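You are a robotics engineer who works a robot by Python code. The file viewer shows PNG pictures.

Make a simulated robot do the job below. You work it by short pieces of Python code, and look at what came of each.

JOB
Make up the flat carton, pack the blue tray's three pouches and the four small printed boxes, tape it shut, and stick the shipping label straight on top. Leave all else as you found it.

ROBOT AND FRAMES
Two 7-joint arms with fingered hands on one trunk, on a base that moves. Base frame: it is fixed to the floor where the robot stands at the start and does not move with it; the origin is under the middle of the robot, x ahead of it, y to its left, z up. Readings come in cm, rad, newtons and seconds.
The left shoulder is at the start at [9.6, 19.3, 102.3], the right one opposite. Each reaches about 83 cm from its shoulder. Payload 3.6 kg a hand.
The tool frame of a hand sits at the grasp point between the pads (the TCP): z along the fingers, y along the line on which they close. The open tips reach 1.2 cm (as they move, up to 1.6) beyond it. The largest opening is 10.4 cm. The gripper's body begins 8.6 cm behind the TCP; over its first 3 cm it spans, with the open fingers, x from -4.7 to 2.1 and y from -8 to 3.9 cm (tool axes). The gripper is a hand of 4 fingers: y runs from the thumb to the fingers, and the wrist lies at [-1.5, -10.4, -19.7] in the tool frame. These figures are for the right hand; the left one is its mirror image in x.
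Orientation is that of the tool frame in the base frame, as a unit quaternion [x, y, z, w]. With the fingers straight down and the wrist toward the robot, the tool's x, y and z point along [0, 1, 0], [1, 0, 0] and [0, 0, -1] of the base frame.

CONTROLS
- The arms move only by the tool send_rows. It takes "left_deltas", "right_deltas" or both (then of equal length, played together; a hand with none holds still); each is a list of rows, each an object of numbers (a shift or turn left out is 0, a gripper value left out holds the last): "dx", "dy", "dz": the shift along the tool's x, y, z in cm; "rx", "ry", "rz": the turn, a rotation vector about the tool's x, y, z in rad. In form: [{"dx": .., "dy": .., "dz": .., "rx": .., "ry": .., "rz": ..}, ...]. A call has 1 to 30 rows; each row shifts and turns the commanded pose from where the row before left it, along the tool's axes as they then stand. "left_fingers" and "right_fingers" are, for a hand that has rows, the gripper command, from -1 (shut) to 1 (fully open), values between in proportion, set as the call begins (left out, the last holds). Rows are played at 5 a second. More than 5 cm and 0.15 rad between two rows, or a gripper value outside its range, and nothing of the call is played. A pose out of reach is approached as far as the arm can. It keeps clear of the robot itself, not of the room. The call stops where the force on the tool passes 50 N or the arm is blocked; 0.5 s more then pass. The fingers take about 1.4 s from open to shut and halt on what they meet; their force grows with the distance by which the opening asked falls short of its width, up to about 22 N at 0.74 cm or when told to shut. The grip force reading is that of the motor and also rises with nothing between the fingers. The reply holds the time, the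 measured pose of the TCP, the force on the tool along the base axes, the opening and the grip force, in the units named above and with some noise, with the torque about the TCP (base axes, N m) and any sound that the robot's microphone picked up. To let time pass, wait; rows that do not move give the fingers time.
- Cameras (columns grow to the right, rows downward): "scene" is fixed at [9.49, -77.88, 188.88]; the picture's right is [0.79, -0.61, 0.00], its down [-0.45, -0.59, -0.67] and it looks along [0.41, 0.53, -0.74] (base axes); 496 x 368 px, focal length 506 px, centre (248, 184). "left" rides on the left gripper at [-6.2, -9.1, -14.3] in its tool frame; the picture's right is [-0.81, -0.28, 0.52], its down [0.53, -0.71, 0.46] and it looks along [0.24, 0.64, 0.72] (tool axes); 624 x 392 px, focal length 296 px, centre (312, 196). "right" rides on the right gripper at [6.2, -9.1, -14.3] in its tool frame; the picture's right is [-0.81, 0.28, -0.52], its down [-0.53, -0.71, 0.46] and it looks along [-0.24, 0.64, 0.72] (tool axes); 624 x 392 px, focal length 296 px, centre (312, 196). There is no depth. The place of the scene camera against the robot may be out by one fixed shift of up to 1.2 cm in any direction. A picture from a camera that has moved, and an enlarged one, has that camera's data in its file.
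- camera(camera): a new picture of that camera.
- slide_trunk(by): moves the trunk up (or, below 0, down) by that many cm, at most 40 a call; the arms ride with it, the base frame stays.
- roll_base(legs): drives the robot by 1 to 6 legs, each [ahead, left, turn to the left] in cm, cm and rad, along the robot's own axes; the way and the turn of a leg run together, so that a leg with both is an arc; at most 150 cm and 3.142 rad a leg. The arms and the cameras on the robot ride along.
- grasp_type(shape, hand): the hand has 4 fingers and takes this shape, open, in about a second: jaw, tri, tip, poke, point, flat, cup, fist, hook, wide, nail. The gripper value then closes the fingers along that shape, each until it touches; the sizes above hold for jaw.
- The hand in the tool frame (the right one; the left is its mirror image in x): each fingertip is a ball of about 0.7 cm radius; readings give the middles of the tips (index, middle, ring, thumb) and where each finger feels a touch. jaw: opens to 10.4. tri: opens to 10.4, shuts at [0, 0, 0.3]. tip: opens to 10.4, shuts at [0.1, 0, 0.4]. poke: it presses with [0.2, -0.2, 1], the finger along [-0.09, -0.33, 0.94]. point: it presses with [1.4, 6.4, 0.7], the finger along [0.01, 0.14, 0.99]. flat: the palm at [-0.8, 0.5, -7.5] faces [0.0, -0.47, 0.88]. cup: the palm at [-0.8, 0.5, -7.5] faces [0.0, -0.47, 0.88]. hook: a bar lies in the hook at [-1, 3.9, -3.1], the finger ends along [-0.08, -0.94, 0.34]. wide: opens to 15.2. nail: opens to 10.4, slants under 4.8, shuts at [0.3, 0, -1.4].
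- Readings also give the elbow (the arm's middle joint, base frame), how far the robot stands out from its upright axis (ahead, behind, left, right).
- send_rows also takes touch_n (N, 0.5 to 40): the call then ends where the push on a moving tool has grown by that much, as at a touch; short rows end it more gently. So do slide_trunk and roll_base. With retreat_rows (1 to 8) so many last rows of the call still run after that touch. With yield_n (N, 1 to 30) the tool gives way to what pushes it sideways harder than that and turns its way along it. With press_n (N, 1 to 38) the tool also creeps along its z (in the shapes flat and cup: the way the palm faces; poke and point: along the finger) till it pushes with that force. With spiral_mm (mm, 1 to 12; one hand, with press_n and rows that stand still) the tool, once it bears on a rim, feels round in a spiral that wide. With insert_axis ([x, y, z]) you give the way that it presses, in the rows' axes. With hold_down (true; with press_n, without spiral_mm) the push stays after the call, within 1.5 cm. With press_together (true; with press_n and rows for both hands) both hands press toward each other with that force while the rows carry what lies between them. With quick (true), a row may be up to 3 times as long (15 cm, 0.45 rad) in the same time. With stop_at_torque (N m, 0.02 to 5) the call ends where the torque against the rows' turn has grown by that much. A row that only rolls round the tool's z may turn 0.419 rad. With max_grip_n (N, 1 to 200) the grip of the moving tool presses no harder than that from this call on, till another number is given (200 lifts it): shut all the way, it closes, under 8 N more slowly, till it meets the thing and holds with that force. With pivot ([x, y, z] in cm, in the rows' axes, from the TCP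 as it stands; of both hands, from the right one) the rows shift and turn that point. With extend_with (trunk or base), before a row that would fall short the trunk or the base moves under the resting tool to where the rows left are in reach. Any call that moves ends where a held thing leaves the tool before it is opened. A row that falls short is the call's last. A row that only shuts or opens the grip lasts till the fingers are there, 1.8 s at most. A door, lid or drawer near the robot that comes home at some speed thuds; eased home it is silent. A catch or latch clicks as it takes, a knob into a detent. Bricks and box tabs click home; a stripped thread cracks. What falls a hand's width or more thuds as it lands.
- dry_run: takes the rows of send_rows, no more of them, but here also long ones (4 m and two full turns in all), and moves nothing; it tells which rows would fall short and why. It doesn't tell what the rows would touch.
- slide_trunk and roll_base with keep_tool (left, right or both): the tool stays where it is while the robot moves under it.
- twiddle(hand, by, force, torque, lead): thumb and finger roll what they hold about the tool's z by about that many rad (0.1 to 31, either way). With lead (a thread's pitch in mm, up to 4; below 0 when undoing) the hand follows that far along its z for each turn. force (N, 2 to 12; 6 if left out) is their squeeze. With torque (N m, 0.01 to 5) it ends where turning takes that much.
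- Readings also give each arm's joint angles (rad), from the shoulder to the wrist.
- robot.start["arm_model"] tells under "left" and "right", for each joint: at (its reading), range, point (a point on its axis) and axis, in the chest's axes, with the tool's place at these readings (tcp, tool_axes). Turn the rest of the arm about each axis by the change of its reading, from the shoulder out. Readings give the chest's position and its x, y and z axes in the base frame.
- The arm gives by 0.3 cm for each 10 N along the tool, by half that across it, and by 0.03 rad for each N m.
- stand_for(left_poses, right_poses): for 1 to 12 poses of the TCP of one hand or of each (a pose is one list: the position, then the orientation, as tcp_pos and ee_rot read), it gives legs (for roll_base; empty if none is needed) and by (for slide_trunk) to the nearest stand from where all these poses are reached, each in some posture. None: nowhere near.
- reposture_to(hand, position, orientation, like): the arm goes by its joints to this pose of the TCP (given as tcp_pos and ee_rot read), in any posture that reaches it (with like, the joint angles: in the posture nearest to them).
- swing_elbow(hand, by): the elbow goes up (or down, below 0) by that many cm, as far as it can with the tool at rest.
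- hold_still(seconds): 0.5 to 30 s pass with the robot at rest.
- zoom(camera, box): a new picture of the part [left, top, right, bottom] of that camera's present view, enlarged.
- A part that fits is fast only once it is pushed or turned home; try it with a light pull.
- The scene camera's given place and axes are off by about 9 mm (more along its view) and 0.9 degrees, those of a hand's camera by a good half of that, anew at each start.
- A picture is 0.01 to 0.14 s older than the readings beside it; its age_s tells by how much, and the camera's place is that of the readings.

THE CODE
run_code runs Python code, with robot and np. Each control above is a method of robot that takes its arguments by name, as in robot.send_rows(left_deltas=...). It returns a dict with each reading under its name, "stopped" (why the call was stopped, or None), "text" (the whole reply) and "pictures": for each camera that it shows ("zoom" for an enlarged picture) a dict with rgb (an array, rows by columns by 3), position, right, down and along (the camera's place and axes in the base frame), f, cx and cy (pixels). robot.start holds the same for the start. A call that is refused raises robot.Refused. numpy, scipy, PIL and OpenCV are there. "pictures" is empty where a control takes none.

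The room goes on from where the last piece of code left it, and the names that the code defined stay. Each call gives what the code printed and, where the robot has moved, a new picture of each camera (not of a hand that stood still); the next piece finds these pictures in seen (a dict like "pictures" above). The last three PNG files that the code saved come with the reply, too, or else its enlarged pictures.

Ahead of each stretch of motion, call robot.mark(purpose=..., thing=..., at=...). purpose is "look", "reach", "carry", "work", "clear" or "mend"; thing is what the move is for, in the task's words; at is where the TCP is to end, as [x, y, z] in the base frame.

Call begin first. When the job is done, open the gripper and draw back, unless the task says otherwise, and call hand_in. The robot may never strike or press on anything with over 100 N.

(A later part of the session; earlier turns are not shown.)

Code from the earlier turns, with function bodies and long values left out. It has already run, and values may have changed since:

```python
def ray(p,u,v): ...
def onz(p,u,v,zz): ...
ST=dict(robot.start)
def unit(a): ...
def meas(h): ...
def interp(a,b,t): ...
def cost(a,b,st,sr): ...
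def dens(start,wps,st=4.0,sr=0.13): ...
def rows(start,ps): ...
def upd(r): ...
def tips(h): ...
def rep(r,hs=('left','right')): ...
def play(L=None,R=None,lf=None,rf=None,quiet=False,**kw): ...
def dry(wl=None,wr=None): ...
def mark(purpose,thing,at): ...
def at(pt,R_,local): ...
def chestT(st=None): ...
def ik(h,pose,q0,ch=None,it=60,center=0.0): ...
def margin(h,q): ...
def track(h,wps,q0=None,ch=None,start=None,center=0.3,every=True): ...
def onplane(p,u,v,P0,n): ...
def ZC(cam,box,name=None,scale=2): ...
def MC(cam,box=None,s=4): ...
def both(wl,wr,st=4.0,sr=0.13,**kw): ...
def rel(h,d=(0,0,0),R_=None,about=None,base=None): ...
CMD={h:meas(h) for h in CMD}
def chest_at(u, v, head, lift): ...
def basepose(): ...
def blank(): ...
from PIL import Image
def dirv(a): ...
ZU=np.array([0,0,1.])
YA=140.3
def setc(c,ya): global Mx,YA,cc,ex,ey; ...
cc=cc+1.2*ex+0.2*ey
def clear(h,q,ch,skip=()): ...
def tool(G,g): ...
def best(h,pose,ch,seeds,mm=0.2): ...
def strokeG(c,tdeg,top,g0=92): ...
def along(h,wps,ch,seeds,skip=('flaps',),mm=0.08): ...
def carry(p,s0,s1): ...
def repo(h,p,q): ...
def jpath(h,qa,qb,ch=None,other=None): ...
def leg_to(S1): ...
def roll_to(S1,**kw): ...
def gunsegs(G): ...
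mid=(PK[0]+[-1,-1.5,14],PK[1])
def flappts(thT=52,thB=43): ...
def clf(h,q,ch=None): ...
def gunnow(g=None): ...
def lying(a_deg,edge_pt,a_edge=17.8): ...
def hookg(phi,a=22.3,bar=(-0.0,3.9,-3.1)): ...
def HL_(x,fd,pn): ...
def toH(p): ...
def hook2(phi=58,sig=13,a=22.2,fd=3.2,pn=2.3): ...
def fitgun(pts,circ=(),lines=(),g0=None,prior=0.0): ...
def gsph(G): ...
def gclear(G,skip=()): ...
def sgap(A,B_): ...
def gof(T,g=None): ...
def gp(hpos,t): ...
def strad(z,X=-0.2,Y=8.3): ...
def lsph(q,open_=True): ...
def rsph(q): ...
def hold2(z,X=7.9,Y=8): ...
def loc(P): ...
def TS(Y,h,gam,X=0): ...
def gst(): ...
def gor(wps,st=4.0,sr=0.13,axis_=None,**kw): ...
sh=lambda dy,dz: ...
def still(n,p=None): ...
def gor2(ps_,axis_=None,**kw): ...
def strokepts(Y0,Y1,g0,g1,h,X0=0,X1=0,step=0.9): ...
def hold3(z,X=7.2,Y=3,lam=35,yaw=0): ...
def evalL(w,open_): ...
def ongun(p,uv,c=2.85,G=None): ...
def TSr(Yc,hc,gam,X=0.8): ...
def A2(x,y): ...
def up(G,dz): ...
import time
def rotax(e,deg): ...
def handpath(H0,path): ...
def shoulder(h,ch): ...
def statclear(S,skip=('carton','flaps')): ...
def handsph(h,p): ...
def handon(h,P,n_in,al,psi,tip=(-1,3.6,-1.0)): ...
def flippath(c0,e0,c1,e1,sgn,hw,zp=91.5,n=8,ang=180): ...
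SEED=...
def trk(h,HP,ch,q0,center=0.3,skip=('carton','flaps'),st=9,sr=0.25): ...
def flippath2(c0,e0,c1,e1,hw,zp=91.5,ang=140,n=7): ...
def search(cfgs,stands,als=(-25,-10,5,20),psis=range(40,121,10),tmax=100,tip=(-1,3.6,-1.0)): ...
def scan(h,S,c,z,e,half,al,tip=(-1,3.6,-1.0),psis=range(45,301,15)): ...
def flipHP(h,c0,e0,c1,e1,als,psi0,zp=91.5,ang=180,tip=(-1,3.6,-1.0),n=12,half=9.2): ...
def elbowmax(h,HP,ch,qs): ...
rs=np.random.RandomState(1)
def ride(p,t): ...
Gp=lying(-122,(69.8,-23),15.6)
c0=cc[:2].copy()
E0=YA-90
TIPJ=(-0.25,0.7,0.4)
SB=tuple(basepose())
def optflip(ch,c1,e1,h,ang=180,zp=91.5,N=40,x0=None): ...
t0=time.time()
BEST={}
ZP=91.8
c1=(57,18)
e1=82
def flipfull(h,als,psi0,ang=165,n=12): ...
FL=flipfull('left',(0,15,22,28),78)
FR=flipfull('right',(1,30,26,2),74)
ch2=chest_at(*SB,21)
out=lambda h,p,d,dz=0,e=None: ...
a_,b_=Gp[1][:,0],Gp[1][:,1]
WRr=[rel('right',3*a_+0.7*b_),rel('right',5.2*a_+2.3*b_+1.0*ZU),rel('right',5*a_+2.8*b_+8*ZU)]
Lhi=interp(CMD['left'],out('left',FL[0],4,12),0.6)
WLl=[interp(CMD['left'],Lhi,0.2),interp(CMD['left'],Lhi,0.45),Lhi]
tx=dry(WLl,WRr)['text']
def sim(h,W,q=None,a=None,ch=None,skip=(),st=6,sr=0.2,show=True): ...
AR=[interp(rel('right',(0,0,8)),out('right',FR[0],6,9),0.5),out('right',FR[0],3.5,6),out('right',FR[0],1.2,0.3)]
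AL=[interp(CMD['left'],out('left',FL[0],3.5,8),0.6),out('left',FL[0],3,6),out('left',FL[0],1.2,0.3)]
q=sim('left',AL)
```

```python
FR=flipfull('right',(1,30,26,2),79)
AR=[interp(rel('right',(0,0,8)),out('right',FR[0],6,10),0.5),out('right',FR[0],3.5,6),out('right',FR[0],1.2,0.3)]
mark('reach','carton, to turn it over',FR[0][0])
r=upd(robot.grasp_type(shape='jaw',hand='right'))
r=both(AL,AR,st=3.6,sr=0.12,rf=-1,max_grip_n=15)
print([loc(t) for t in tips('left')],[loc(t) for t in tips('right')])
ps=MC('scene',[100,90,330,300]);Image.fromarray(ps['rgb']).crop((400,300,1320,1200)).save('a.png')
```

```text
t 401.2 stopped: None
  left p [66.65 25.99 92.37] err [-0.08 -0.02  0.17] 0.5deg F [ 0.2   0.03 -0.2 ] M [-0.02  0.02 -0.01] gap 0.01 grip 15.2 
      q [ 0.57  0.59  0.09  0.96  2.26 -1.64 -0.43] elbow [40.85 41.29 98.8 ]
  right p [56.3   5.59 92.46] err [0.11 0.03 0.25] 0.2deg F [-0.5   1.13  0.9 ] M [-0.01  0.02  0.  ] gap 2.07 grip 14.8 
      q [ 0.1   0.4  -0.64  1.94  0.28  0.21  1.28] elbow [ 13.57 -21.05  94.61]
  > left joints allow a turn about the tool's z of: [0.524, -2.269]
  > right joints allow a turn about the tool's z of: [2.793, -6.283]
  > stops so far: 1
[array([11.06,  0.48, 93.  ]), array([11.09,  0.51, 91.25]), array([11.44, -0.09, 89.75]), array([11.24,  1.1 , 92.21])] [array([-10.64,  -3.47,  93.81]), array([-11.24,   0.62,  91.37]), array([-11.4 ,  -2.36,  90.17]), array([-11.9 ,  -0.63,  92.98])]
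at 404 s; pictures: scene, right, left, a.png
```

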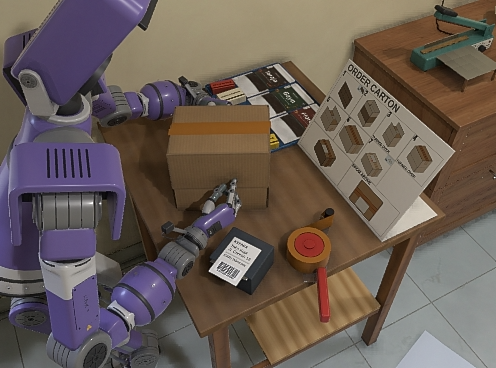

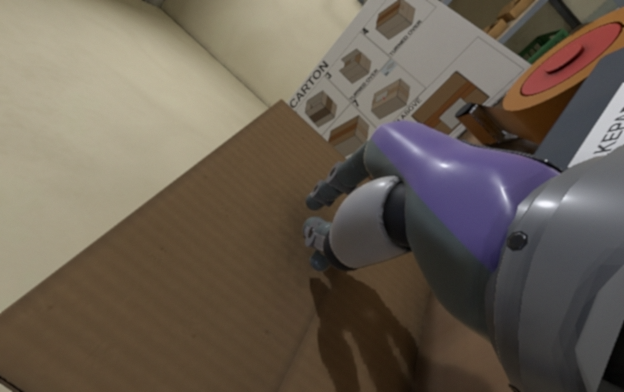

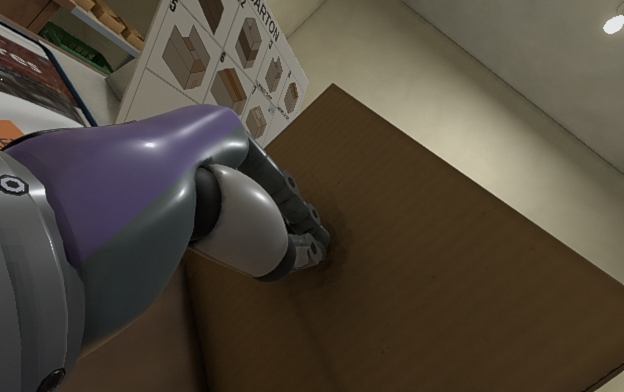

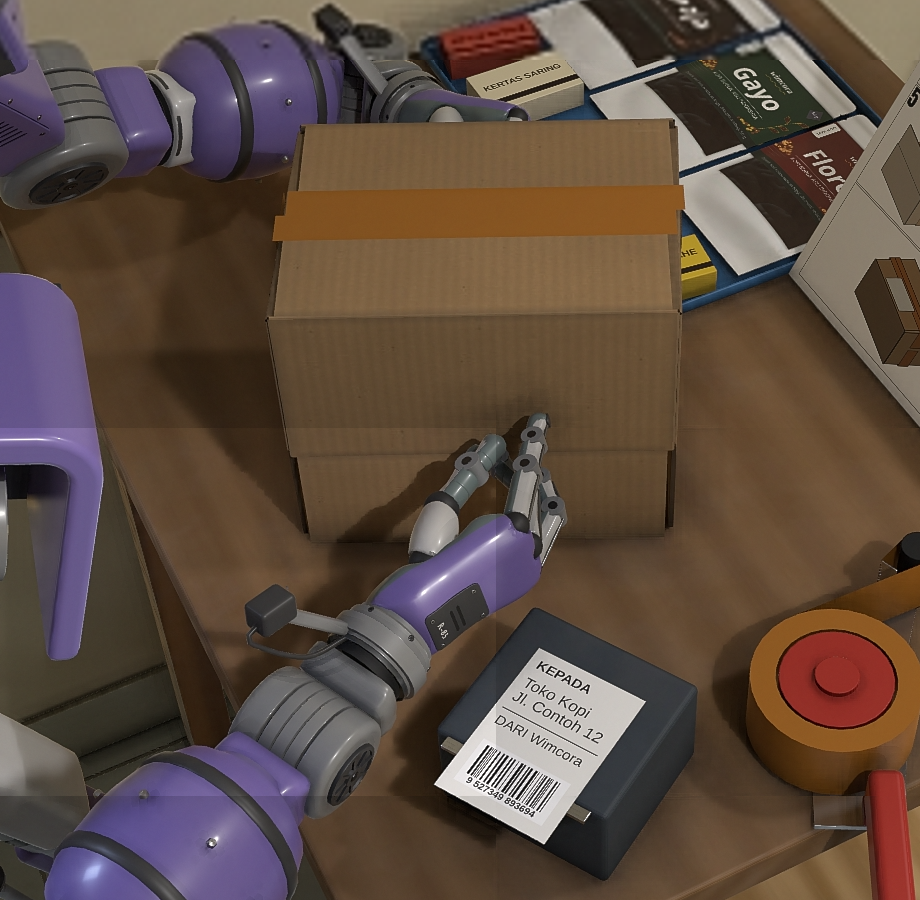

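```python
print(np.array(ST['right_fingertips']))
mark('mend','right fingers shut unevenly',CMD['right'][0])
r=play(R=[CMD['right']]*3,rf=0.3,quiet=True);print(np.array(ST['right_fingertips']))
r=play(R=[CMD['right']]*3,rf=-1,max_grip_n=10);print(np.array(ST['right_fingertips']),np.array(ST['left_fingertips']))
print([loc(t) for t in tips('right')])
```

```text
[[ 0.55  4.31  0.73]
 [-1.08 -0.18  0.2 ]
 [-2.82  2.52  0.  ]
 [ 0.27  1.34 -0.48]]
[[ 0.59  4.12  0.44]
 [-1.16  4.08  0.38]
 [-2.88  4.11  0.02]
 [ 0.1  -4.1   0.16]]
t 409.7 stopped: None
  right p [56.3   5.59 92.47] err [0.11 0.03 0.26] 0.2deg F [-0.56  0.31 -0.6 ] M [-0.01  0.03 -0.01] gap 0.0 grip 10.0 
      q [ 0.1   0.4  -0.64  1.94  0.28  0.21  1.28] elbow [ 13.57 -21.05  94.61]
  > left_mean force: [-0.05, 0.1, 0.16]
  > right_mean force: [0.05, -0.05, 0.15]
  > right joints allow a turn about the tool's z of: [2.793, -6.283]
  > stops so far: 1
[[ 0.65  0.23  0.48]
 [-1.07  0.21  0.3 ]
 [-2.82  0.22 -0.01]
 [-0.06 -0.52  0.27]] [[-0.55  0.44  0.38]
 [ 1.16  0.06  0.35]
 [ 2.75  0.34 -0.01]
 [ 0.1  -0.32  0.2 ]]
[array([-10.95,   0.55,  93.15]), array([-11.13,   0.24,  91.46]), array([-11.44,  -0.1 ,  89.74]), array([-11.17,   1.15,  92.31])]
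at 410 s; pictures: scene, right
```

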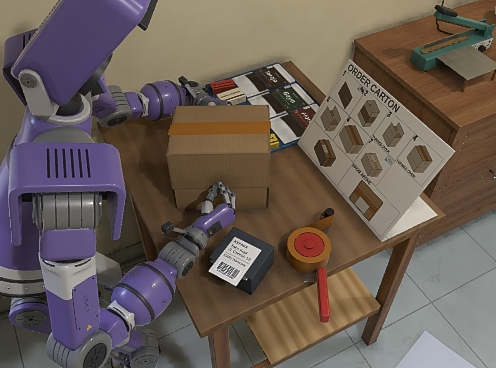

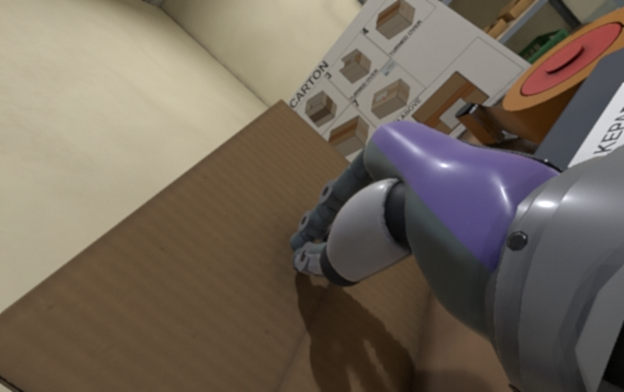

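```python
TP={h:np.array(ST[h+'_fingertips']) for h in('left','right')}
def handon2(h,P,n_in,al,psi,bfrac):
    m=1 if h=='right' else -1;I,M_=TP[h][0],TP[h][1];ny,nz=np.sin(np.radians(al)),np.cos(np.radians(al))
    nx=-((I[1]-M_[1])*ny+(I[2]-M_[2])*nz)/(I[0]-M_[0])*bfrac
    nt=unit(np.array([nx,ny,nz]));yt=unit(np.array([0,1.,0])-nt*nt[1]);A=np.column_stack([np.cross(yt,nt),yt,nt])
    yw=rotax(n_in,psi*m)@ZU;Bw=np.column_stack([np.cross(yw,n_in),yw,n_in]);mid=(I+M_)/2
    return at(P,Bw@A.T,mid+(0.7+max(I@nt,M_@nt)-mid@nt)*nt)
def flip3(h,als,psi0,ang=166,n=24,half=9.15):
    hw=12.95;lo,hi=ZP-80,101.9-ZP;sg=1 if h=='left' else -1;out_=[]
    ts=[0,0,0]+list(np.arange(1,n)/n)+[1,1,1,1]
    for i,t in enumerate(ts):
        a=np.radians(ang*t);s=np.clip(t*1.3,0,1);c=np.array(c0)*(1-s)+np.array(c1)*s;e=E0*(1-s)+e1*s
        need=hw*abs(np.sin(a))+(lo*np.cos(a) if np.cos(a)>0 else -hi*np.cos(a));k=len(ts)-1-i
        z=80+([need,need+1.2,need+2.4][i] if i<3 else [hi+0.1,(need+hi)/2+0.2,need,need+2][k] if k<4 else (max(need+2.4,19.5) if 0.2<t<0.8 else need+2.4))
        if k<2:c=c+dirv(e-90)[:2]*(hw+hw*np.cos(a)+hi*np.sin(a))*(1 if k==0 else 0.55)
        al=np.interp(t,np.linspace(0,1,len(als)),als)
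        out_.append(handon2(h,np.array([*c,z])+sg*half*dirv(e),-sg*dirv(e),al,psi0+ang*t,min(1,t*5)))
    return out_
FL=flip3('left',(0,15,22,28),78);FR=flip3('right',(1,30,26,2),79)
for h,F in(('left',FL),('right',FR)):
    tr=trk(h,F,chestT(),np.array(ST[h+'_joint angles']));print(h,tr[:2],round(elbowmax(h,F,chestT(),tr[2]),1),max(cost(a,b,5,0.15) for a,b in zip(F[:-1],F[1:])))
    print(robot.dry_run(**{h+'_deltas':rows(CMD[h],F)})['text'].split('\n')[0])
mark('work','turn the carton over',FR[-1][0])
mid=lambda a,b:interp(a,b,0.55)
r=play(L=[mid(CMD['left'],FL[0]),FL[0]]+[FL[0]]*3,R=[mid(CMD['right'],FR[0]),FR[0]]+[FR[0]]*3,press_n=10,press_together=True)
print([loc(t) for t in tips('left')],[loc(t) for t in tips('right')])
```

```text
left (0.33, (3.1, 'wall', 4)) 56.1 0.8377334217036844
every row is in reach
Traceback (most recent call last):
  File "code235", line 21, in <module>
    tr=trk(h,F,chestT(),np.array(ST[h+'_joint angles']));print(h,tr[:2],round(elbowmax(h,F,chestT(),tr[2]),1),max(cost(a,b,5,0.15) for a,b in zip(F[:-1],F[1:])))
                                                                 ~~^^^^
TypeError: 'NoneType' object is not subscriptable
at 410 s; pictures: scene
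```

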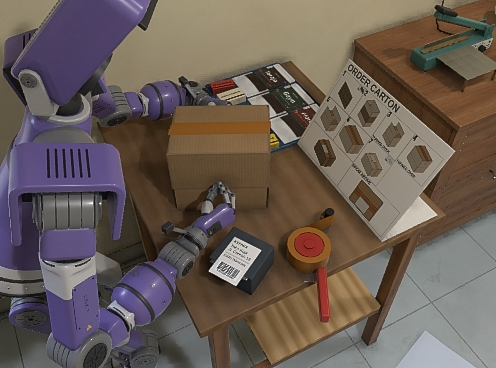

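```python
q=sim('right',FR[::2]+[FR[-1]],skip=('carton',))
print(robot.dry_run(right_deltas=rows(CMD['right'],FR))['text'].split('\n')[0],len(FR));blank()
```

```text
r [ 0.1  0.4 -0.7  1.9  0.3  0.2  1.3] e0.00 m0.62 (1.7, 'printer', 12) elb [ 14. -20.  94.] 
  r [ 0.1  0.4 -0.6  2.   0.3  0.1  1.2] e0.00 m0.53 (3.0, 'printer', 10) elb [ 14. -20.  94.] 
  r [ 0.3  0.5 -0.7  2.1  0.6 -0.1  1.4] e0.00 m0.41 (3.3, 'printer', 10) elb [ 17. -25.  96.] 
  r [ 0.4  0.7 -0.8  2.1  0.9 -0.1  1.5] e0.00 m0.39 (4.4, 'label', 10) elb [ 21. -30.  98.] 
  r [ 0.9  0.8 -1.3  2.1  1.3  0.1  1.6] e0.00 m0.41 (5.2, 'label', 10) elb [ 28. -35. 104.] 
  r [ 1.3  0.8 -1.8  2.   1.1  0.4  2.2] e0.00 m0.48 (4.2, 'label', 10) elb [ 35. -36. 110.] 
  r [ 1.4  0.8 -1.9  2.   1.1  0.4  2.4] e0.00 m0.50 (4.5, 'label', 10) elb [ 36. -36. 111.] 
  r [ 1.6  0.8 -2.1  2.   1.2  0.4  2.6] e0.00 m0.37 (5.4, 'label', 10) elb [ 38. -36. 114.] 
  r [ 1.7  0.7 -2.2  2.1  1.2  0.4  2.9] e0.00 m0.10 (6.0, 'printer', 12) elb [ 40. -36. 117.] 
  r [ 2.   0.5 -2.6  2.1  1.5  0.7  3. ] e0.05 m0.00 (6.7, 'printer', 12) elb [ 45. -32. 123.] 
  r [ 1.4  0.9 -1.6  2.1  2.2 -0.4  2.3] e0.11 m0.00 (8.5, 'printer', 12) elb [ 35. -37. 111.] 
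  r [ 1.4  0.8 -1.5  2.   2.2 -0.6  2.6] e0.00 m0.44 (8.7, 'printer', 12) elb [ 36. -36. 111.] 
  r [ 1.4  0.7 -1.5  1.9  2.3 -0.8  2.7] e0.00 m0.31 (8.6, 'printer', 13) elb [ 38. -35. 111.] 
  r [ 1.4  0.6 -1.5  1.7  2.4 -1.1  2.8] e0.00 m0.23 (5.8, 'printer', 13) elb [ 40. -32. 109.] 
  r [ 1.3  0.6 -1.4  1.5  2.3 -1.2  2.7] e0.00 m0.29 (3.5, 'printer', 12) elb [ 40. -30. 107.] 
  r [ 1.3  0.5 -1.4  1.4  2.3 -1.2  2.7] e0.00 m0.31 (1.8, 'gun', 13) elb [ 40. -29. 106.] 
every row is in reach 30
at 410 s; pictures: scene, x.png
```

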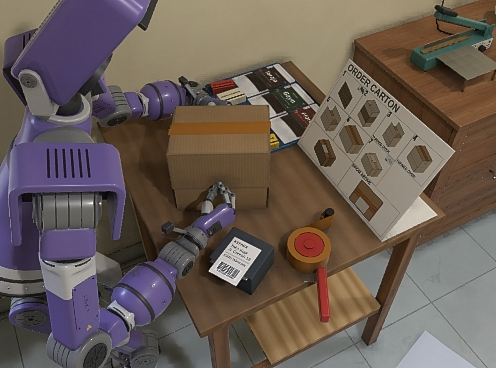

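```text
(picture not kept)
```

```python
for als in[(1,30,26,2),(1,20,20,2),(1,12,18,2),(1,6,12,2),(1,0,8,2),(-4,-2,4,2)]:
    F=flip3('right',als,79);o_=[]
    for cen in(0.05,0.3,0.7):
        tr=trk('right',F,chestT(),np.array(ST['right_joint angles']),center=cen)
        o_.append(tr and (tr[0],tr[1][:2],round(max(np.abs(np.diff(tr[2],axis=0)).max(1)),2),tr[2][14].round(1).tolist()[4:]))
    print(als,o_,robot.dry_run(right_deltas=rows(CMD['right'],F))['text'].split('\n')[0][:60])
blank()
```

```text
(1, 30, 26, 2) [None, None, None] every row is in reach
(1, 20, 20, 2) [(0.04, (1.7, 'printer'), np.float64(0.19), [1.4, -0.6, 2.1]), (0.1, (1.7, 'printer'), np.float64(0.22), [1.3, -0.8, 2.0]), (0.19, (1.7, 'printer'), np.float64(0.35), [1.3, -0.9, 2.0])] every row is in reach
(1, 12, 18, 2) [(0.0, (1.7, 'printer'), np.float64(0.19), [1.2, -1.0, 2.1]), (0.09, (1.7, 'printer'), np.float64(0.23), [1.1, -1.1, 2.0]), (0.18, (1.7, 'printer'), np.float64(0.36), [1.1, -1.1, 2.0])] every row is in reach
(1, 6, 12, 2) [(0.0, (1.7, 'printer'), np.float64(0.23), [1.0, -1.2, 2.1]), (0.09, (1.7, 'printer'), np.float64(0.22), [1.0, -1.2, 2.1]), (0.16, (1.7, 'printer'), np.float64(0.35), [1.0, -1.2, 2.1])] every row is in reach
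(1, 0, 8, 2) [(0.0, (1.7, 'printer'), np.float64(0.27), [0.8, -1.4, 2.2]), (0.09, (1.7, 'printer'), np.float64(0.22), [0.9, -1.3, 2.2]), (0.12, (1.7, 'printer'), np.float64(0.33), [0.9, -1.3, 2.2])] every row is in reach
(-4, -2, 4, 2) [(0.0, (1.8, 'gun'), np.float64(0.28), [0.8, -1.5, 2.2]), (0.09, (1.8, 'gun'), np.float64(0.21), [0.8, -1.4, 2.2]), (0.1, (1.8, 'gun'), np.float64(0.32), [0.8, -1.4, 2.2])] every row is in reach
at 410 s; pictures: scene, x.png
```

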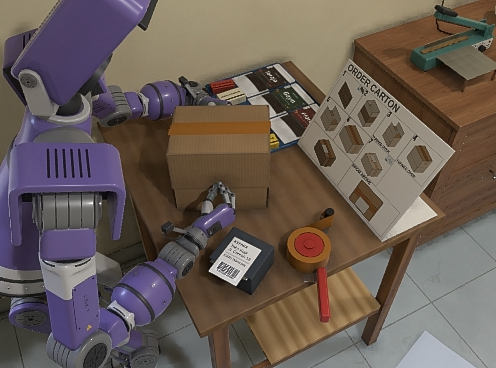

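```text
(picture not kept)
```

```python
FL=flip3('left',(0,15,22,28),78,ang=164);FR=flip3('right',(1,16,22,4),78,ang=164)
tx=[robot.dry_run(**{h+'_deltas':rows(CMD[h],F)})['text'].split('\n')[0] for h,F in(('left',FL),('right',FR))];print(tx,max(cost(a,b,5,0.15) for F in(FL,FR) for a,b in zip(F[:-1],F[1:])))
mark('work','turn the carton over',FR[-1][0])
mid=lambda a,b:interp(a,b,0.55)
r=play(L=[mid(CMD['left'],FL[0]),FL[0]]+[FL[0]]*3,R=[mid(CMD['right'],FR[0]),FR[0]]+[FR[0]]*3,press_n=10,press_together=True)
print([loc(t) for t in tips('left')],[loc(t) for t in tips('right')])
```

```text
['every row is in reach', 'every row is in reach'] 0.8891571230749984
t 410.9 stopped: None
  left p [66.58 24.88 92.44] err [0.05 0.2  0.39] 0.5deg F [ 4.63  9.2  -0.6 ] M [-0.11  0.03  0.04] gap 0.01 grip 14.7 
      q [ 0.55  0.57  0.1   1.    2.25 -1.61 -0.42] elbow [40.25 40.93 98.64]
  right p [57.05  6.13 92.27] err [-0.1  -0.26  0.31] 0.7deg F [-5.32 -9.32  0.6 ] M [ 0.09 -0.05  0.02] gap 0.0 grip 10.1 
      q [ 0.13  0.38 -0.65  1.9   0.27  0.22  1.28] elbow [ 14.31 -20.44  94.14]
  > left_mean force: [9.82, 13.29, -0.09]
  > right_mean force: [-9.18, -13.0, 1.01]
  > left joints allow a turn about the tool's z of: [0.524, -2.443]
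  > right joints allow a turn about the tool's z of: [2.967, -5.061]
  > stops so far: 1
[array([ 9.96,  0.12, 92.99]), array([10.07,  0.06, 91.32]), array([10.42, -0.54, 89.82]), array([10.26,  0.69, 92.19])] [array([-10.13,   0.14,  92.95]), array([-10.26,  -0.16,  91.34]), array([-10.6 ,  -0.55,  89.55]), array([-10.34,   0.73,  92.11])]
at 411 s; pictures: scene, right, left
```

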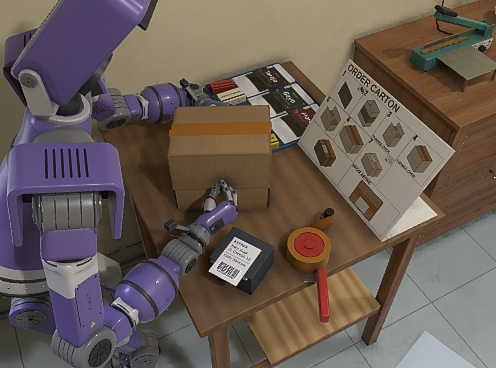

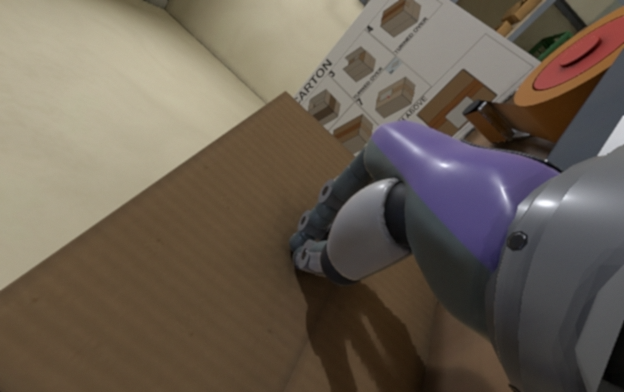

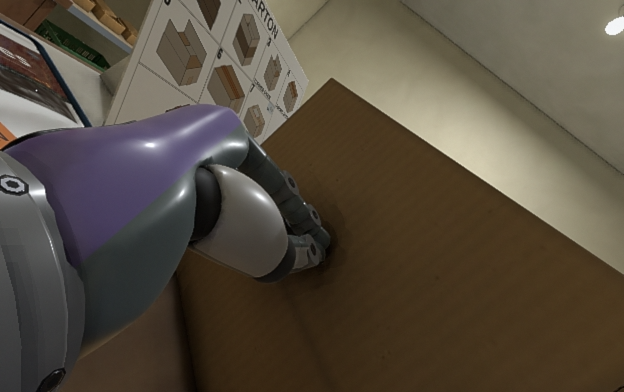

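```python
CMD['left']=FL[0];CMD['right']=FR[0]
k=15
r=play(L=FL[1:k],R=FR[1:k],press_n=10,press_together=True)
print(meas('left')[0]-FL[k-1][0],meas('right')[0]-FR[k-1][0])
ps=MC('scene',[100,40,330,300]);Image.fromarray(ps['rgb']).crop((400,160,1320,1200)).save('a.png')
```

```text
t 414.2 stopped: None
  left p [61.53 27.11 99.7 ] err [-0.09  0.1   0.  ] 0.1deg F [1.98 8.65 0.2 ] M [0.02 0.03 0.06] gap 0.01 grip 15.3 
      q [ 0.16  1.08  0.03  1.59  2.4  -1.38  1.1 ] elbow [ 34.88  52.56 108.75]
  right p [56.37  6.91 99.72] err [ 0.08 -0.2   0.09] 0.4deg F [-2.51 -8.54 -1.3 ] M [-0.02  0.06 -0.02] gap 0.0 grip 9.9 
      q [ 0.47  0.61 -0.65  2.17  1.31 -0.7   2.06] elbow [ 22.41 -28.89  97.42]
  > right_touch: [-, -, [-3.11, 0.11, 0.69], -]
  > left joints allow a turn about the tool's z of: [2.618, -1.047]
  > right joints allow a turn about the tool's z of: [2.269, -6.283]
  > stops so far: 1
[-0.09  0.1   0.  ] [ 0.08 -0.2   0.09]
at 414 s; pictures: scene, right, left, a.png
```

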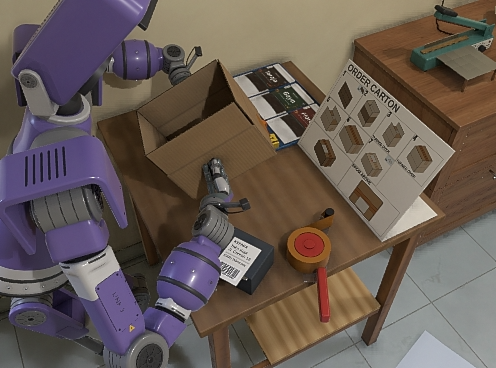

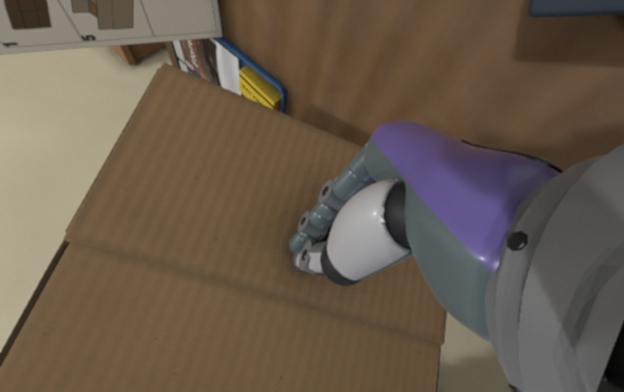

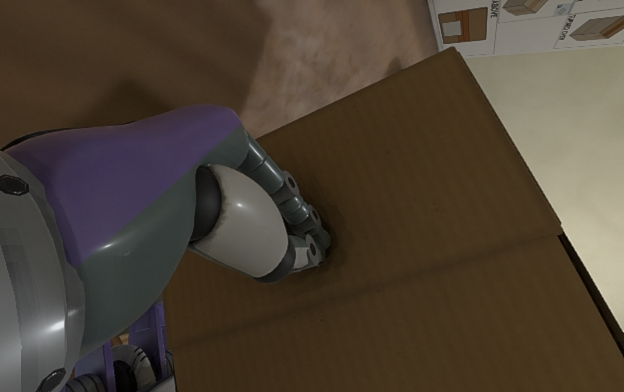

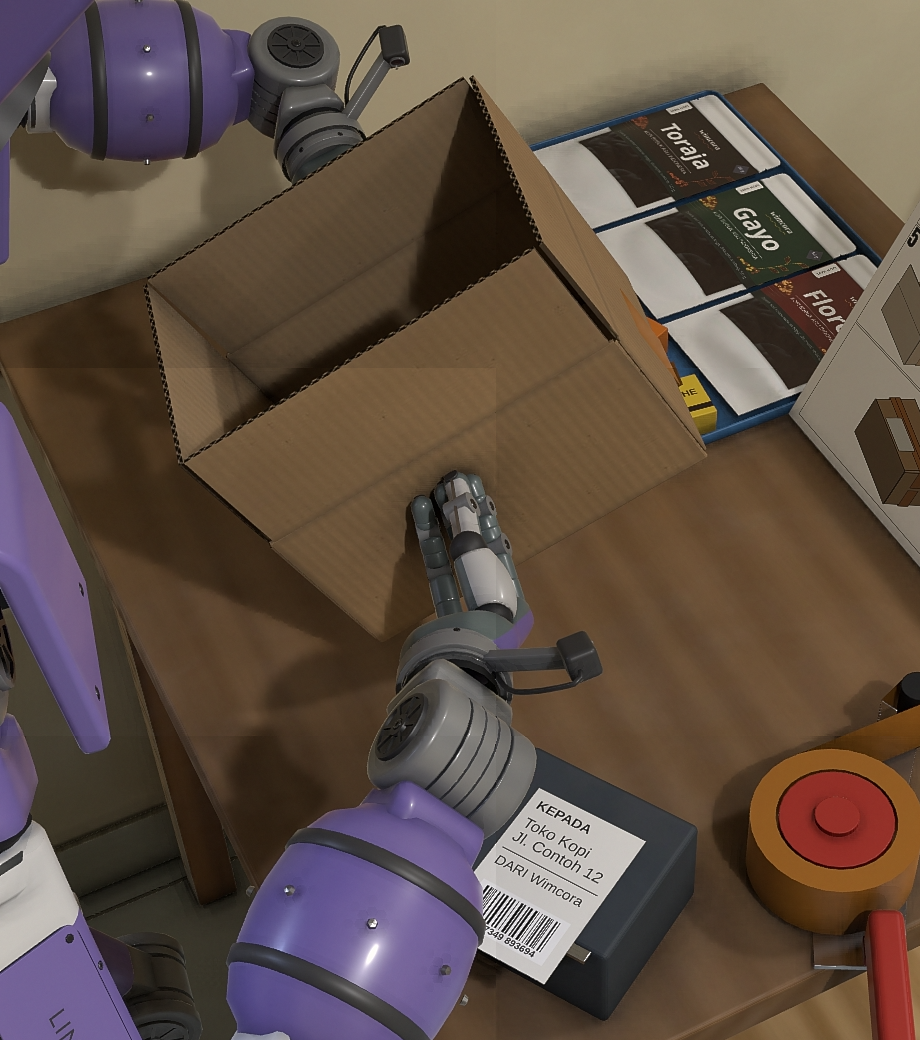

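```python
tl,tr_=np.mean(tips('left')[:2],0),np.mean(tips('right')[:2],0);cm=(tl+tr_)/2;e_now=np.degrees(np.arctan2(*(tl-tr_)[[1,0]]));print(cm,e_now,np.linalg.norm(tl-tr_))
n_=dirv(e_now);f_=dirv(e_now-90)
for nm,uv,d in[('top near',(183,463),-9.2),('top far',(537,245),-9.2),('hinge near',(271,543),-9.2),('hinge far',(616,339),-9.2),('bot near',(380,639),-9.2),('bot far',(707,452),-9.2),('L top near',(148,286),9.05),('L top far',(470,79),9.05)]:
    P=onplane(ps,uv[0]+400,uv[1]+160,cm+d*n_,n_)-cm;print(nm,round(P@f_,1),round(P[2],1))
```

```text
[58.76 17.03 99.61] 76.040126963642 20.0570108498197
top near -16.0 5.5
top far 5.6 17.3
hinge near -11.8 -2.5
hinge far 10.2 9.3
bot near -5.9 -13.5
bot far 16.3 -1.6
L top near -16.4 4.2
L top far 5.6 16.2
at 414 s; pictures: none, as the robot has not moved
```

```python
t_=0.5;s_=0.65;cA=np.array(c0)*(1-s_)+np.array(c1)*s_;eA=E0*(1-s_)+e1*s_;psA=78+164*t_
cB=np.array([57.5,15.7])-0.9*dirv(-20)[:2];eB=70
def land(h,al0,al1):
    sg=1 if h=='left' else -1;o_=[]
    for s,z in[(0,99.5),(.17,99),(.35,98),(.55,96.6),(.75,95),(.9,93.4),(1,91.8),(1,90.8)]:
        c=cA*(1-s)+cB*s;e=eA*(1-s)+eB*s
        o_.append(handon2(h,np.array([*c,z])+sg*9.15*dirv(e),-sg*dirv(e),al0+(al1-al0)*s,psA+28*s,1))
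    return o_
LL,LR=land('left',18.5,15),land('right',19,10)
print(LL[0][0]-FL[k-1][0],LR[0][0]-FR[k-1][0],cost(LL[0],FL[k-1],1,.1),cost(LR[0],FR[k-1],1,.1))
CMD['left']=FL[k-1];CMD['right']=FR[k-1]
for h,F in(('left',LL),('right',LR)):sim(h,[F[3],F[-1],(F[-1][0]-1.7*ZU,F[-1][1])],skip=('carton',))
tx=dry(LL[1:],LR[1:])['text']
if 'short' not in tx:
    r=play(L=LL[1:],R=LR[1:],press_n=10,press_together=True)
    ps=MC('scene',[100,40,330,300]);Image.fromarray(ps['rgb']).crop((400,160,1320,1200)).save('a.png')
```

```text
[0. 0. 0.] [0. 0. 0.] 0.0 0.0
  l [ 0.3  1.   0.   1.5  2.2 -1.6  1.4] e0.00 m0.46 (5.0, 'wall', 4) elb [ 36.  51. 106.] 55
  l [ 0.4  1.  -0.2  1.4  2.1 -1.6  1.5] e0.00 m0.40 (6.0, 'wall', 4) elb [ 38.  50. 105.] 53
  l [ 0.4  0.9 -0.3  1.3  2.1 -1.6  1.4] e0.00 m0.41 (5.1, 'table', 12) elb [ 39.  49. 105.] 52
  r [ 0.3  0.5 -0.5  2.2  1.2 -1.   2.3] e0.00 m0.29 (6.1, 'printer', 12) elb [ 19. -24.  95.] 
  r [ 0.2  0.3 -0.4  2.1  1.1 -1.2  2.3] e0.00 m0.33 (3.2, 'printer', 12) elb [ 16. -20.  94.] 
  r [ 0.2  0.3 -0.4  2.1  1.1 -1.2  2.2] e0.00 m0.43 (2.3, 'printer', 11) elb [ 16. -19.  94.] 
every row is in reach
left fingertips at the last pose, as now bent (base frame): [[64.0, 14.4, 90.8], [62.6, 15.2, 91.2], [61.2, 16.1, 91.2], [63.6, 15.0, 91.5]]
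right fingertips at the last pose, as now bent (base frame): [[54.4, -2.7, 90.9], [53.1, -1.8, 91.3], [51.5, -0.9, 91.3], [53.8, -2.5, 91.7]]
t 416.3 stopped: None
  left p [60.37 25.7  90.95] err [-0.08  0.12  0.05] 0.2deg F [ 3.02  9.13 -0.2 ] M [0.01 0.   0.09] gap 0.01 grip 14.7 
      q [ 0.45  1.02 -0.34  1.38  2.22 -1.55  1.41] elbow [ 38.83  50.34 106.51]
  right p [53.34  6.08 90.94] err [ 0.03 -0.19  0.02] 0.3deg F [-3.74 -9.05 -0.6 ] M [ 0.01 -0.03  0.09] gap 0.0 grip 9.7 
      q [ 0.35  0.61 -0.65  2.15  1.18 -0.85  2.5 ] elbow [ 19.4  -28.01  97.09]
  > right_touch: [-, [-1.07, -0.16, 0.64], [-3.1, 0.11, 0.65], -]
  > left joints allow a turn about the tool's z of: [2.618, -0.698]
  > right joints allow a turn about the tool's z of: [2.094, -6.283]
  > stops so far: 1
at 416 s; pictures: scene, right, left, a.png
```

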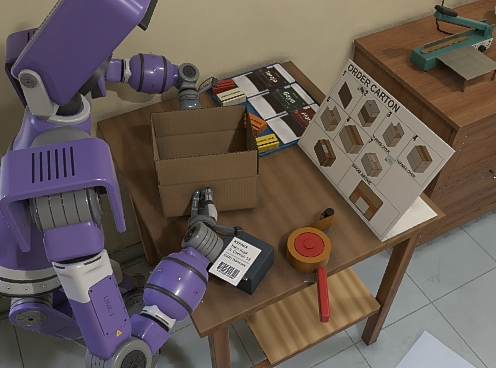

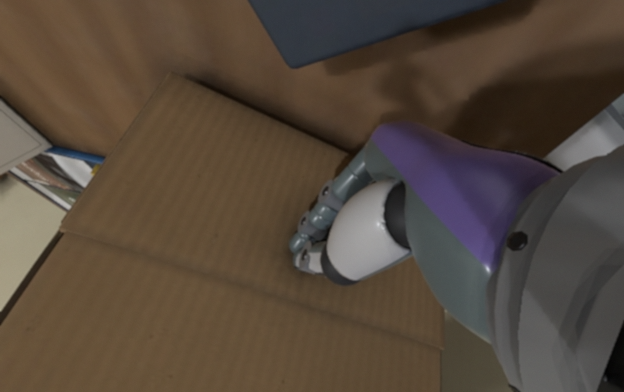

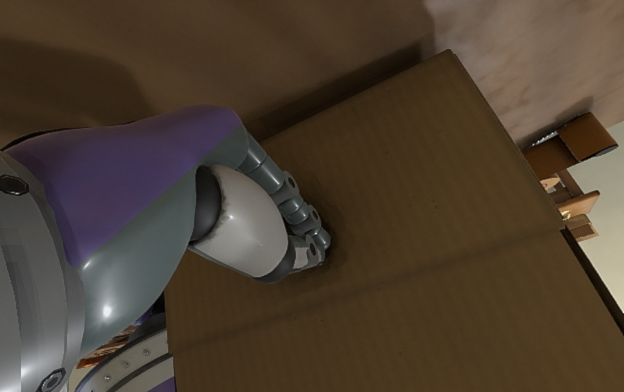

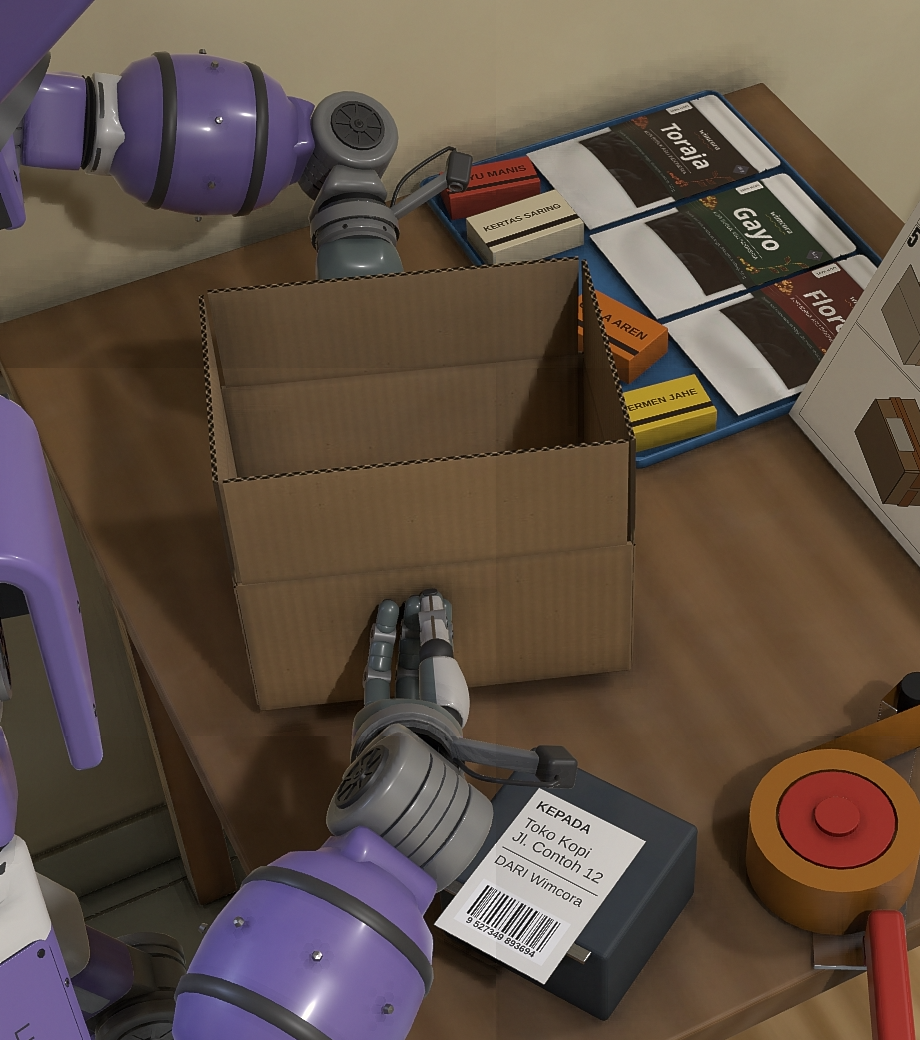

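```python
CMD['left']=LL[-1];CMD['right']=LR[-1]
dn=lambda p,d:(p[0]-d*ZU,p[1])
r=play(L=[dn(LL[-1],d) for d in(0.6,1.15,1.55,1.75)],R=[dn(LR[-1],d) for d in(0.6,1.15,1.55,1.75)],press_n=8,press_together=True)
CMD['left']=(meas('left')[0],LL[-1][1]);CMD['right']=(meas('right')[0],LR[-1][1])
mark('clear','carton',out('left',CMD['left'],3,3,70)[0])
r=both([out('left',CMD['left'],1.2,0,70),out('left',CMD['left'],3,3,70)],[out('right',CMD['right'],1.2,0,70),out('right',CMD['right'],2.5,4,70)],st=2)
ps=MC('scene',[130,60,350,230]);Image.fromarray(ps['rgb']).crop((560,240,1360,920)).resize((1600,1360),Image.LANCZOS).save('a.png')
```

```text
t 417.6 stopped: None
  left p [60.38 25.66 89.38] err [-0.07  0.08  0.23] 0.2deg F [3.43 7.88 3.9 ] M [-0.02  0.01  0.01] gap 0.01 grip 15.2 
      q [ 0.47  0.98 -0.37  1.32  2.19 -1.56  1.38] elbow [ 39.31  49.67 105.44]
  right p [53.28  6.08 89.48] err [-0.03 -0.19  0.31] 0.3deg F [-2.94 -9.02  4.5 ] M [0.03 0.01 0.03] gap 0.0 grip 10.1 
      q [ 0.34  0.6  -0.66  2.1   1.2  -0.81  2.44] elbow [ 18.9  -27.99  96.72]
  > right_touch: [-, -, [-3.02, 0.01, 0.62], -]
  > left joints allow a turn about the tool's z of: [2.618, -0.698]
  > right joints allow a turn about the tool's z of: [2.094, -6.283]
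  > stops so far: 1
t 418.9 stopped: None
  left p [61.27 28.27 92.16] err [-0.13 -0.2  -0.22] 0.3deg F [-0.28 -0.76  0.1 ] M [-0.01 -0.02  0.01] gap 0.01 grip 14.7 
      q [ 0.48  1.04 -0.33  1.31  2.23 -1.63  1.39] elbow [ 39.46  50.86 107.52]
  right p [52.52  4.08 93.26] err [ 0.09  0.34 -0.22] 0.2deg F [0.07 0.21 0.  ] M [-0.04 -0.01 -0.02] gap 0.0 grip 9.8 
      q [ 0.33  0.68 -0.59  2.23  1.23 -0.86  2.53] elbow [ 18.63 -30.33  98.41]
  > left joints allow a turn about the tool's z of: [2.618, -0.524]
  > right joints allow a turn about the tool's z of: [1.92, -6.283]
  > stops so far: 1
at 419 s; pictures: scene, right, left, a.png
```

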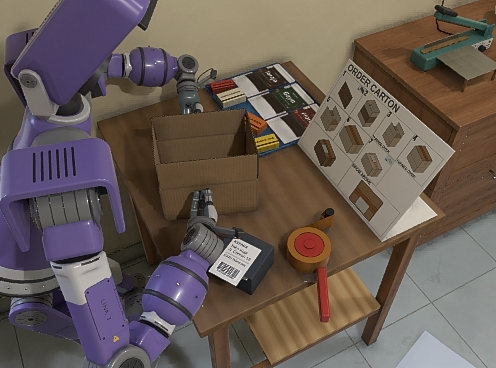

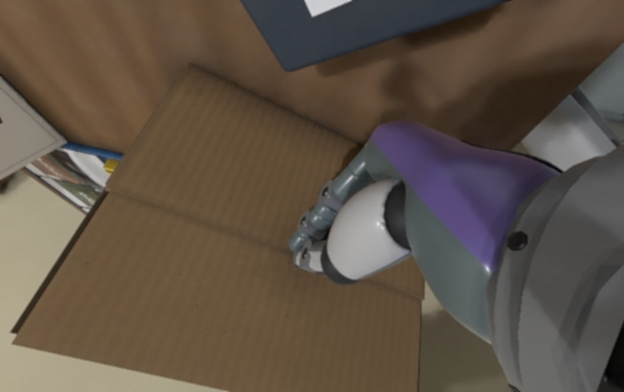

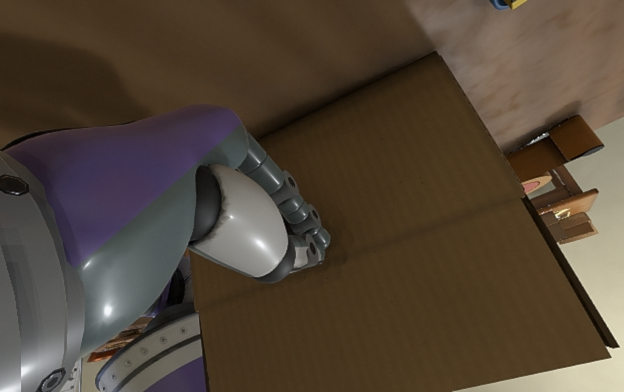

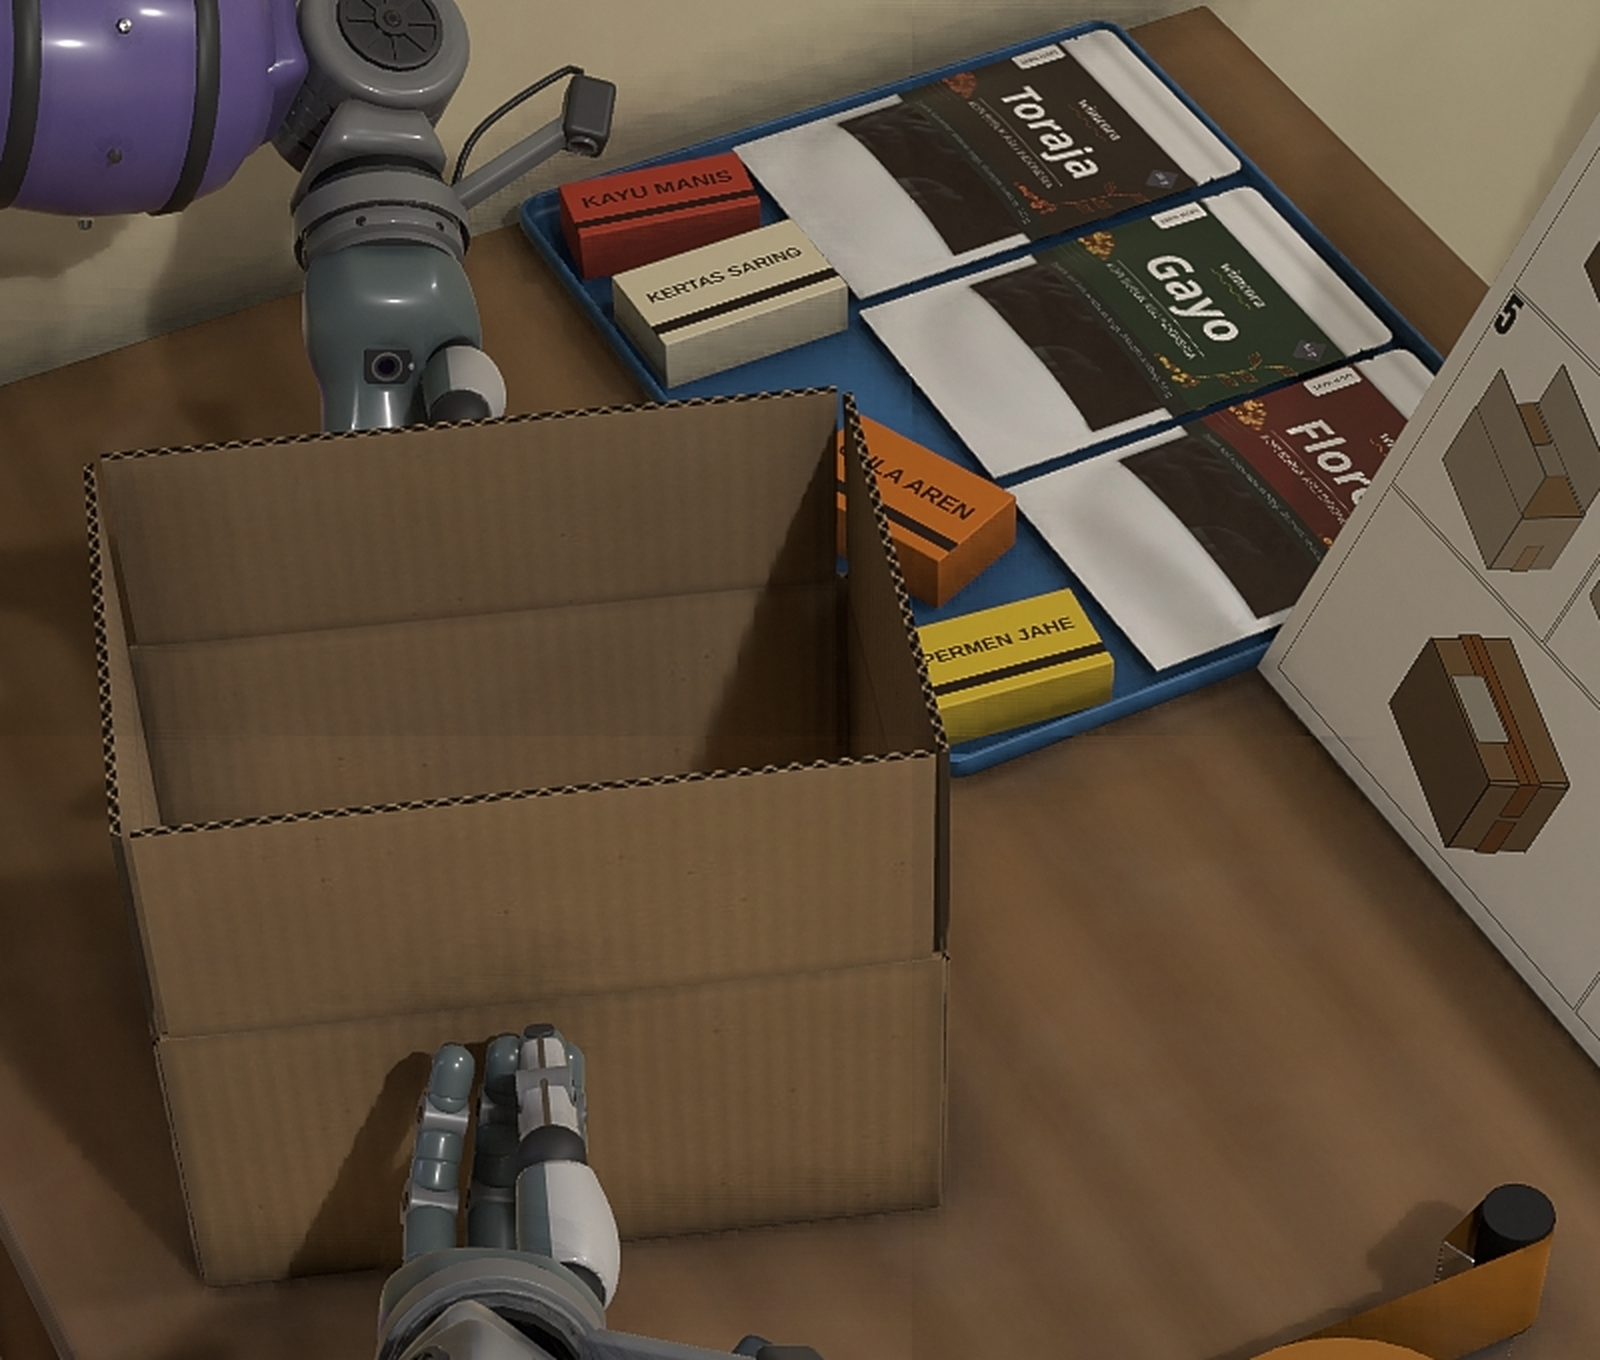

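```python
A3=lambda x,y:(560+x/2,240+y/2)
K=[onz(ps,*A3(*uv),101.6) for uv in[(118,835),(942,750),(845,390),(90,462)]]
c_=np.mean(K,0);yl=(K[0]-K[1])+(K[3]-K[2]);xl=(K[3]-K[0])+(K[2]-K[1]);print(c_,np.degrees(np.arctan2(yl[1],yl[0])),np.degrees(np.arctan2(xl[1],xl[0]))+90,np.linalg.norm(yl)/2,np.linalg.norm(xl)/2)
setc(c_[:2],np.degrees(np.arctan2(yl[1],yl[0])));print([loc(onz(ps,*A3(*uv),80)) for uv in[(205,1285),(941,1206)]])
def boxfit(tops,vert,z0=80.45):
    b=onz(ps,*A3(*vert[1]),z0);o_,d=ray(ps,*A3(*vert[0]));t=(b[:2]-o_[:2])@d[:2]/(d[:2]@d[:2]);zt=o_[2]+t*d[2]
    P=[onz(ps,*A3(*uv),zt) for uv in tops]
    if len(P)==3:P.append(P[0]+P[2]-P[1])
    l=(P[1]-P[0]+P[2]-P[3])/2;w=(P[2]-P[1]+P[3]-P[0])/2
    return dict(c=np.mean(P,0),L=np.linalg.norm(l),W=np.linalg.norm(w),yaw=np.degrees(np.arctan2(l[1],l[0])),H=zt-z0,P=np.array(P))
BX={'kayu':boxfit([(560,185),(735,153),(759,190),(580,229)],[(580,229),(587,279)]),'kertas':boxfit([(612,273),(793,219),(847,284),(666,345)],[(666,345),(670,389)]),
    'gula':boxfit([(862,416),(1015,497),(938,559)],[(938,559),(938,606)]),'permen':boxfit([(895,637),(1071,589),(1113,657)],[(1113,657),(1113,700)])}
for k_,b in BX.items():print(k_,{k:np.round(v,1).tolist() for k,v in b.items()})
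for nm,uvs in[('toraja',[(735,148),(862,300),(1242,170),(1105,28)]),('gayo',[(860,313),(996,477),(1393,338),(1247,186)]),('flores',[(1000,488),(1157,671)])]:
    print(nm,[onz(ps,*A3(*uv),81.2)[:2].round(1).tolist() for uv in uvs])
print('tray',[onz(ps,*A3(*uv),81.9)[:2].round(1).tolist() for uv in[(521,203),(600,175),(1095,20),(955,760),(1250,650),(640,375),(1425,345)]])
pz=ZC('scene',[235,75,300,135],'a.png')
```

```text
[ 57.14  15.7  101.6 ] 159.9275214030368 161.78778510936425 25.07670446768543 17.455789942629227
[array([-8.94, 12.34, 80.  ]), array([ -9.16, -12.94,  80.  ])]
kayu {'c': [81.4, 55.3, 83.1], 'L': 7.9, 'W': 3.0, 'yaw': -10.1, 'H': 2.7, 'P': [[77.8, 57.6, 83.1], [85.5, 56.0, 83.1], [85.2, 53.2, 83.1], [77.3, 54.4, 83.1]]}
kertas {'c': [81.5, 48.7, 82.8], 'L': 8.4, 'W': 5.2, 'yaw': -1.2, 'H': 2.3, 'P': [[77.3, 51.4, 82.8], [85.7, 51.1, 82.8], [85.6, 46.1, 82.8], [77.2, 46.1, 82.8]]}
gula {'c': [81.3, 33.6, 82.9], 'L': 7.9, 'W': 4.8, 'yaw': -67.7, 'H': 2.5, 'P': [[82.1, 38.1, 82.9], [85.0, 30.8, 82.9], [80.6, 29.1, 82.9], [77.6, 36.3, 82.9]]}
permen {'c': [80.5, 23.7, 82.7], 'L': 7.3, 'W': 4.1, 'yaw': -6.7, 'H': 2.3, 'P': [[77.1, 26.1, 82.7], [84.4, 25.3, 82.7], [83.9, 21.2, 82.7], [76.6, 22.1, 82.7]]}
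toraja [[86.8, 58.7], [86.6, 46.6], [105.6, 46.7], [105.7, 58.8]]
gayo [[86.2, 45.9], [86.0, 33.9], [105.0, 33.7], [105.1, 45.6]]
flores [[85.8, 33.3], [85.8, 21.1]]
tray [[76.4, 58.7], [80.3, 58.9], [105.1, 58.6], [76.3, 19.9], [89.2, 19.7], [75.8, 45.8], [105.4, 32.0]]
at 419 s; pictures: a.png
```

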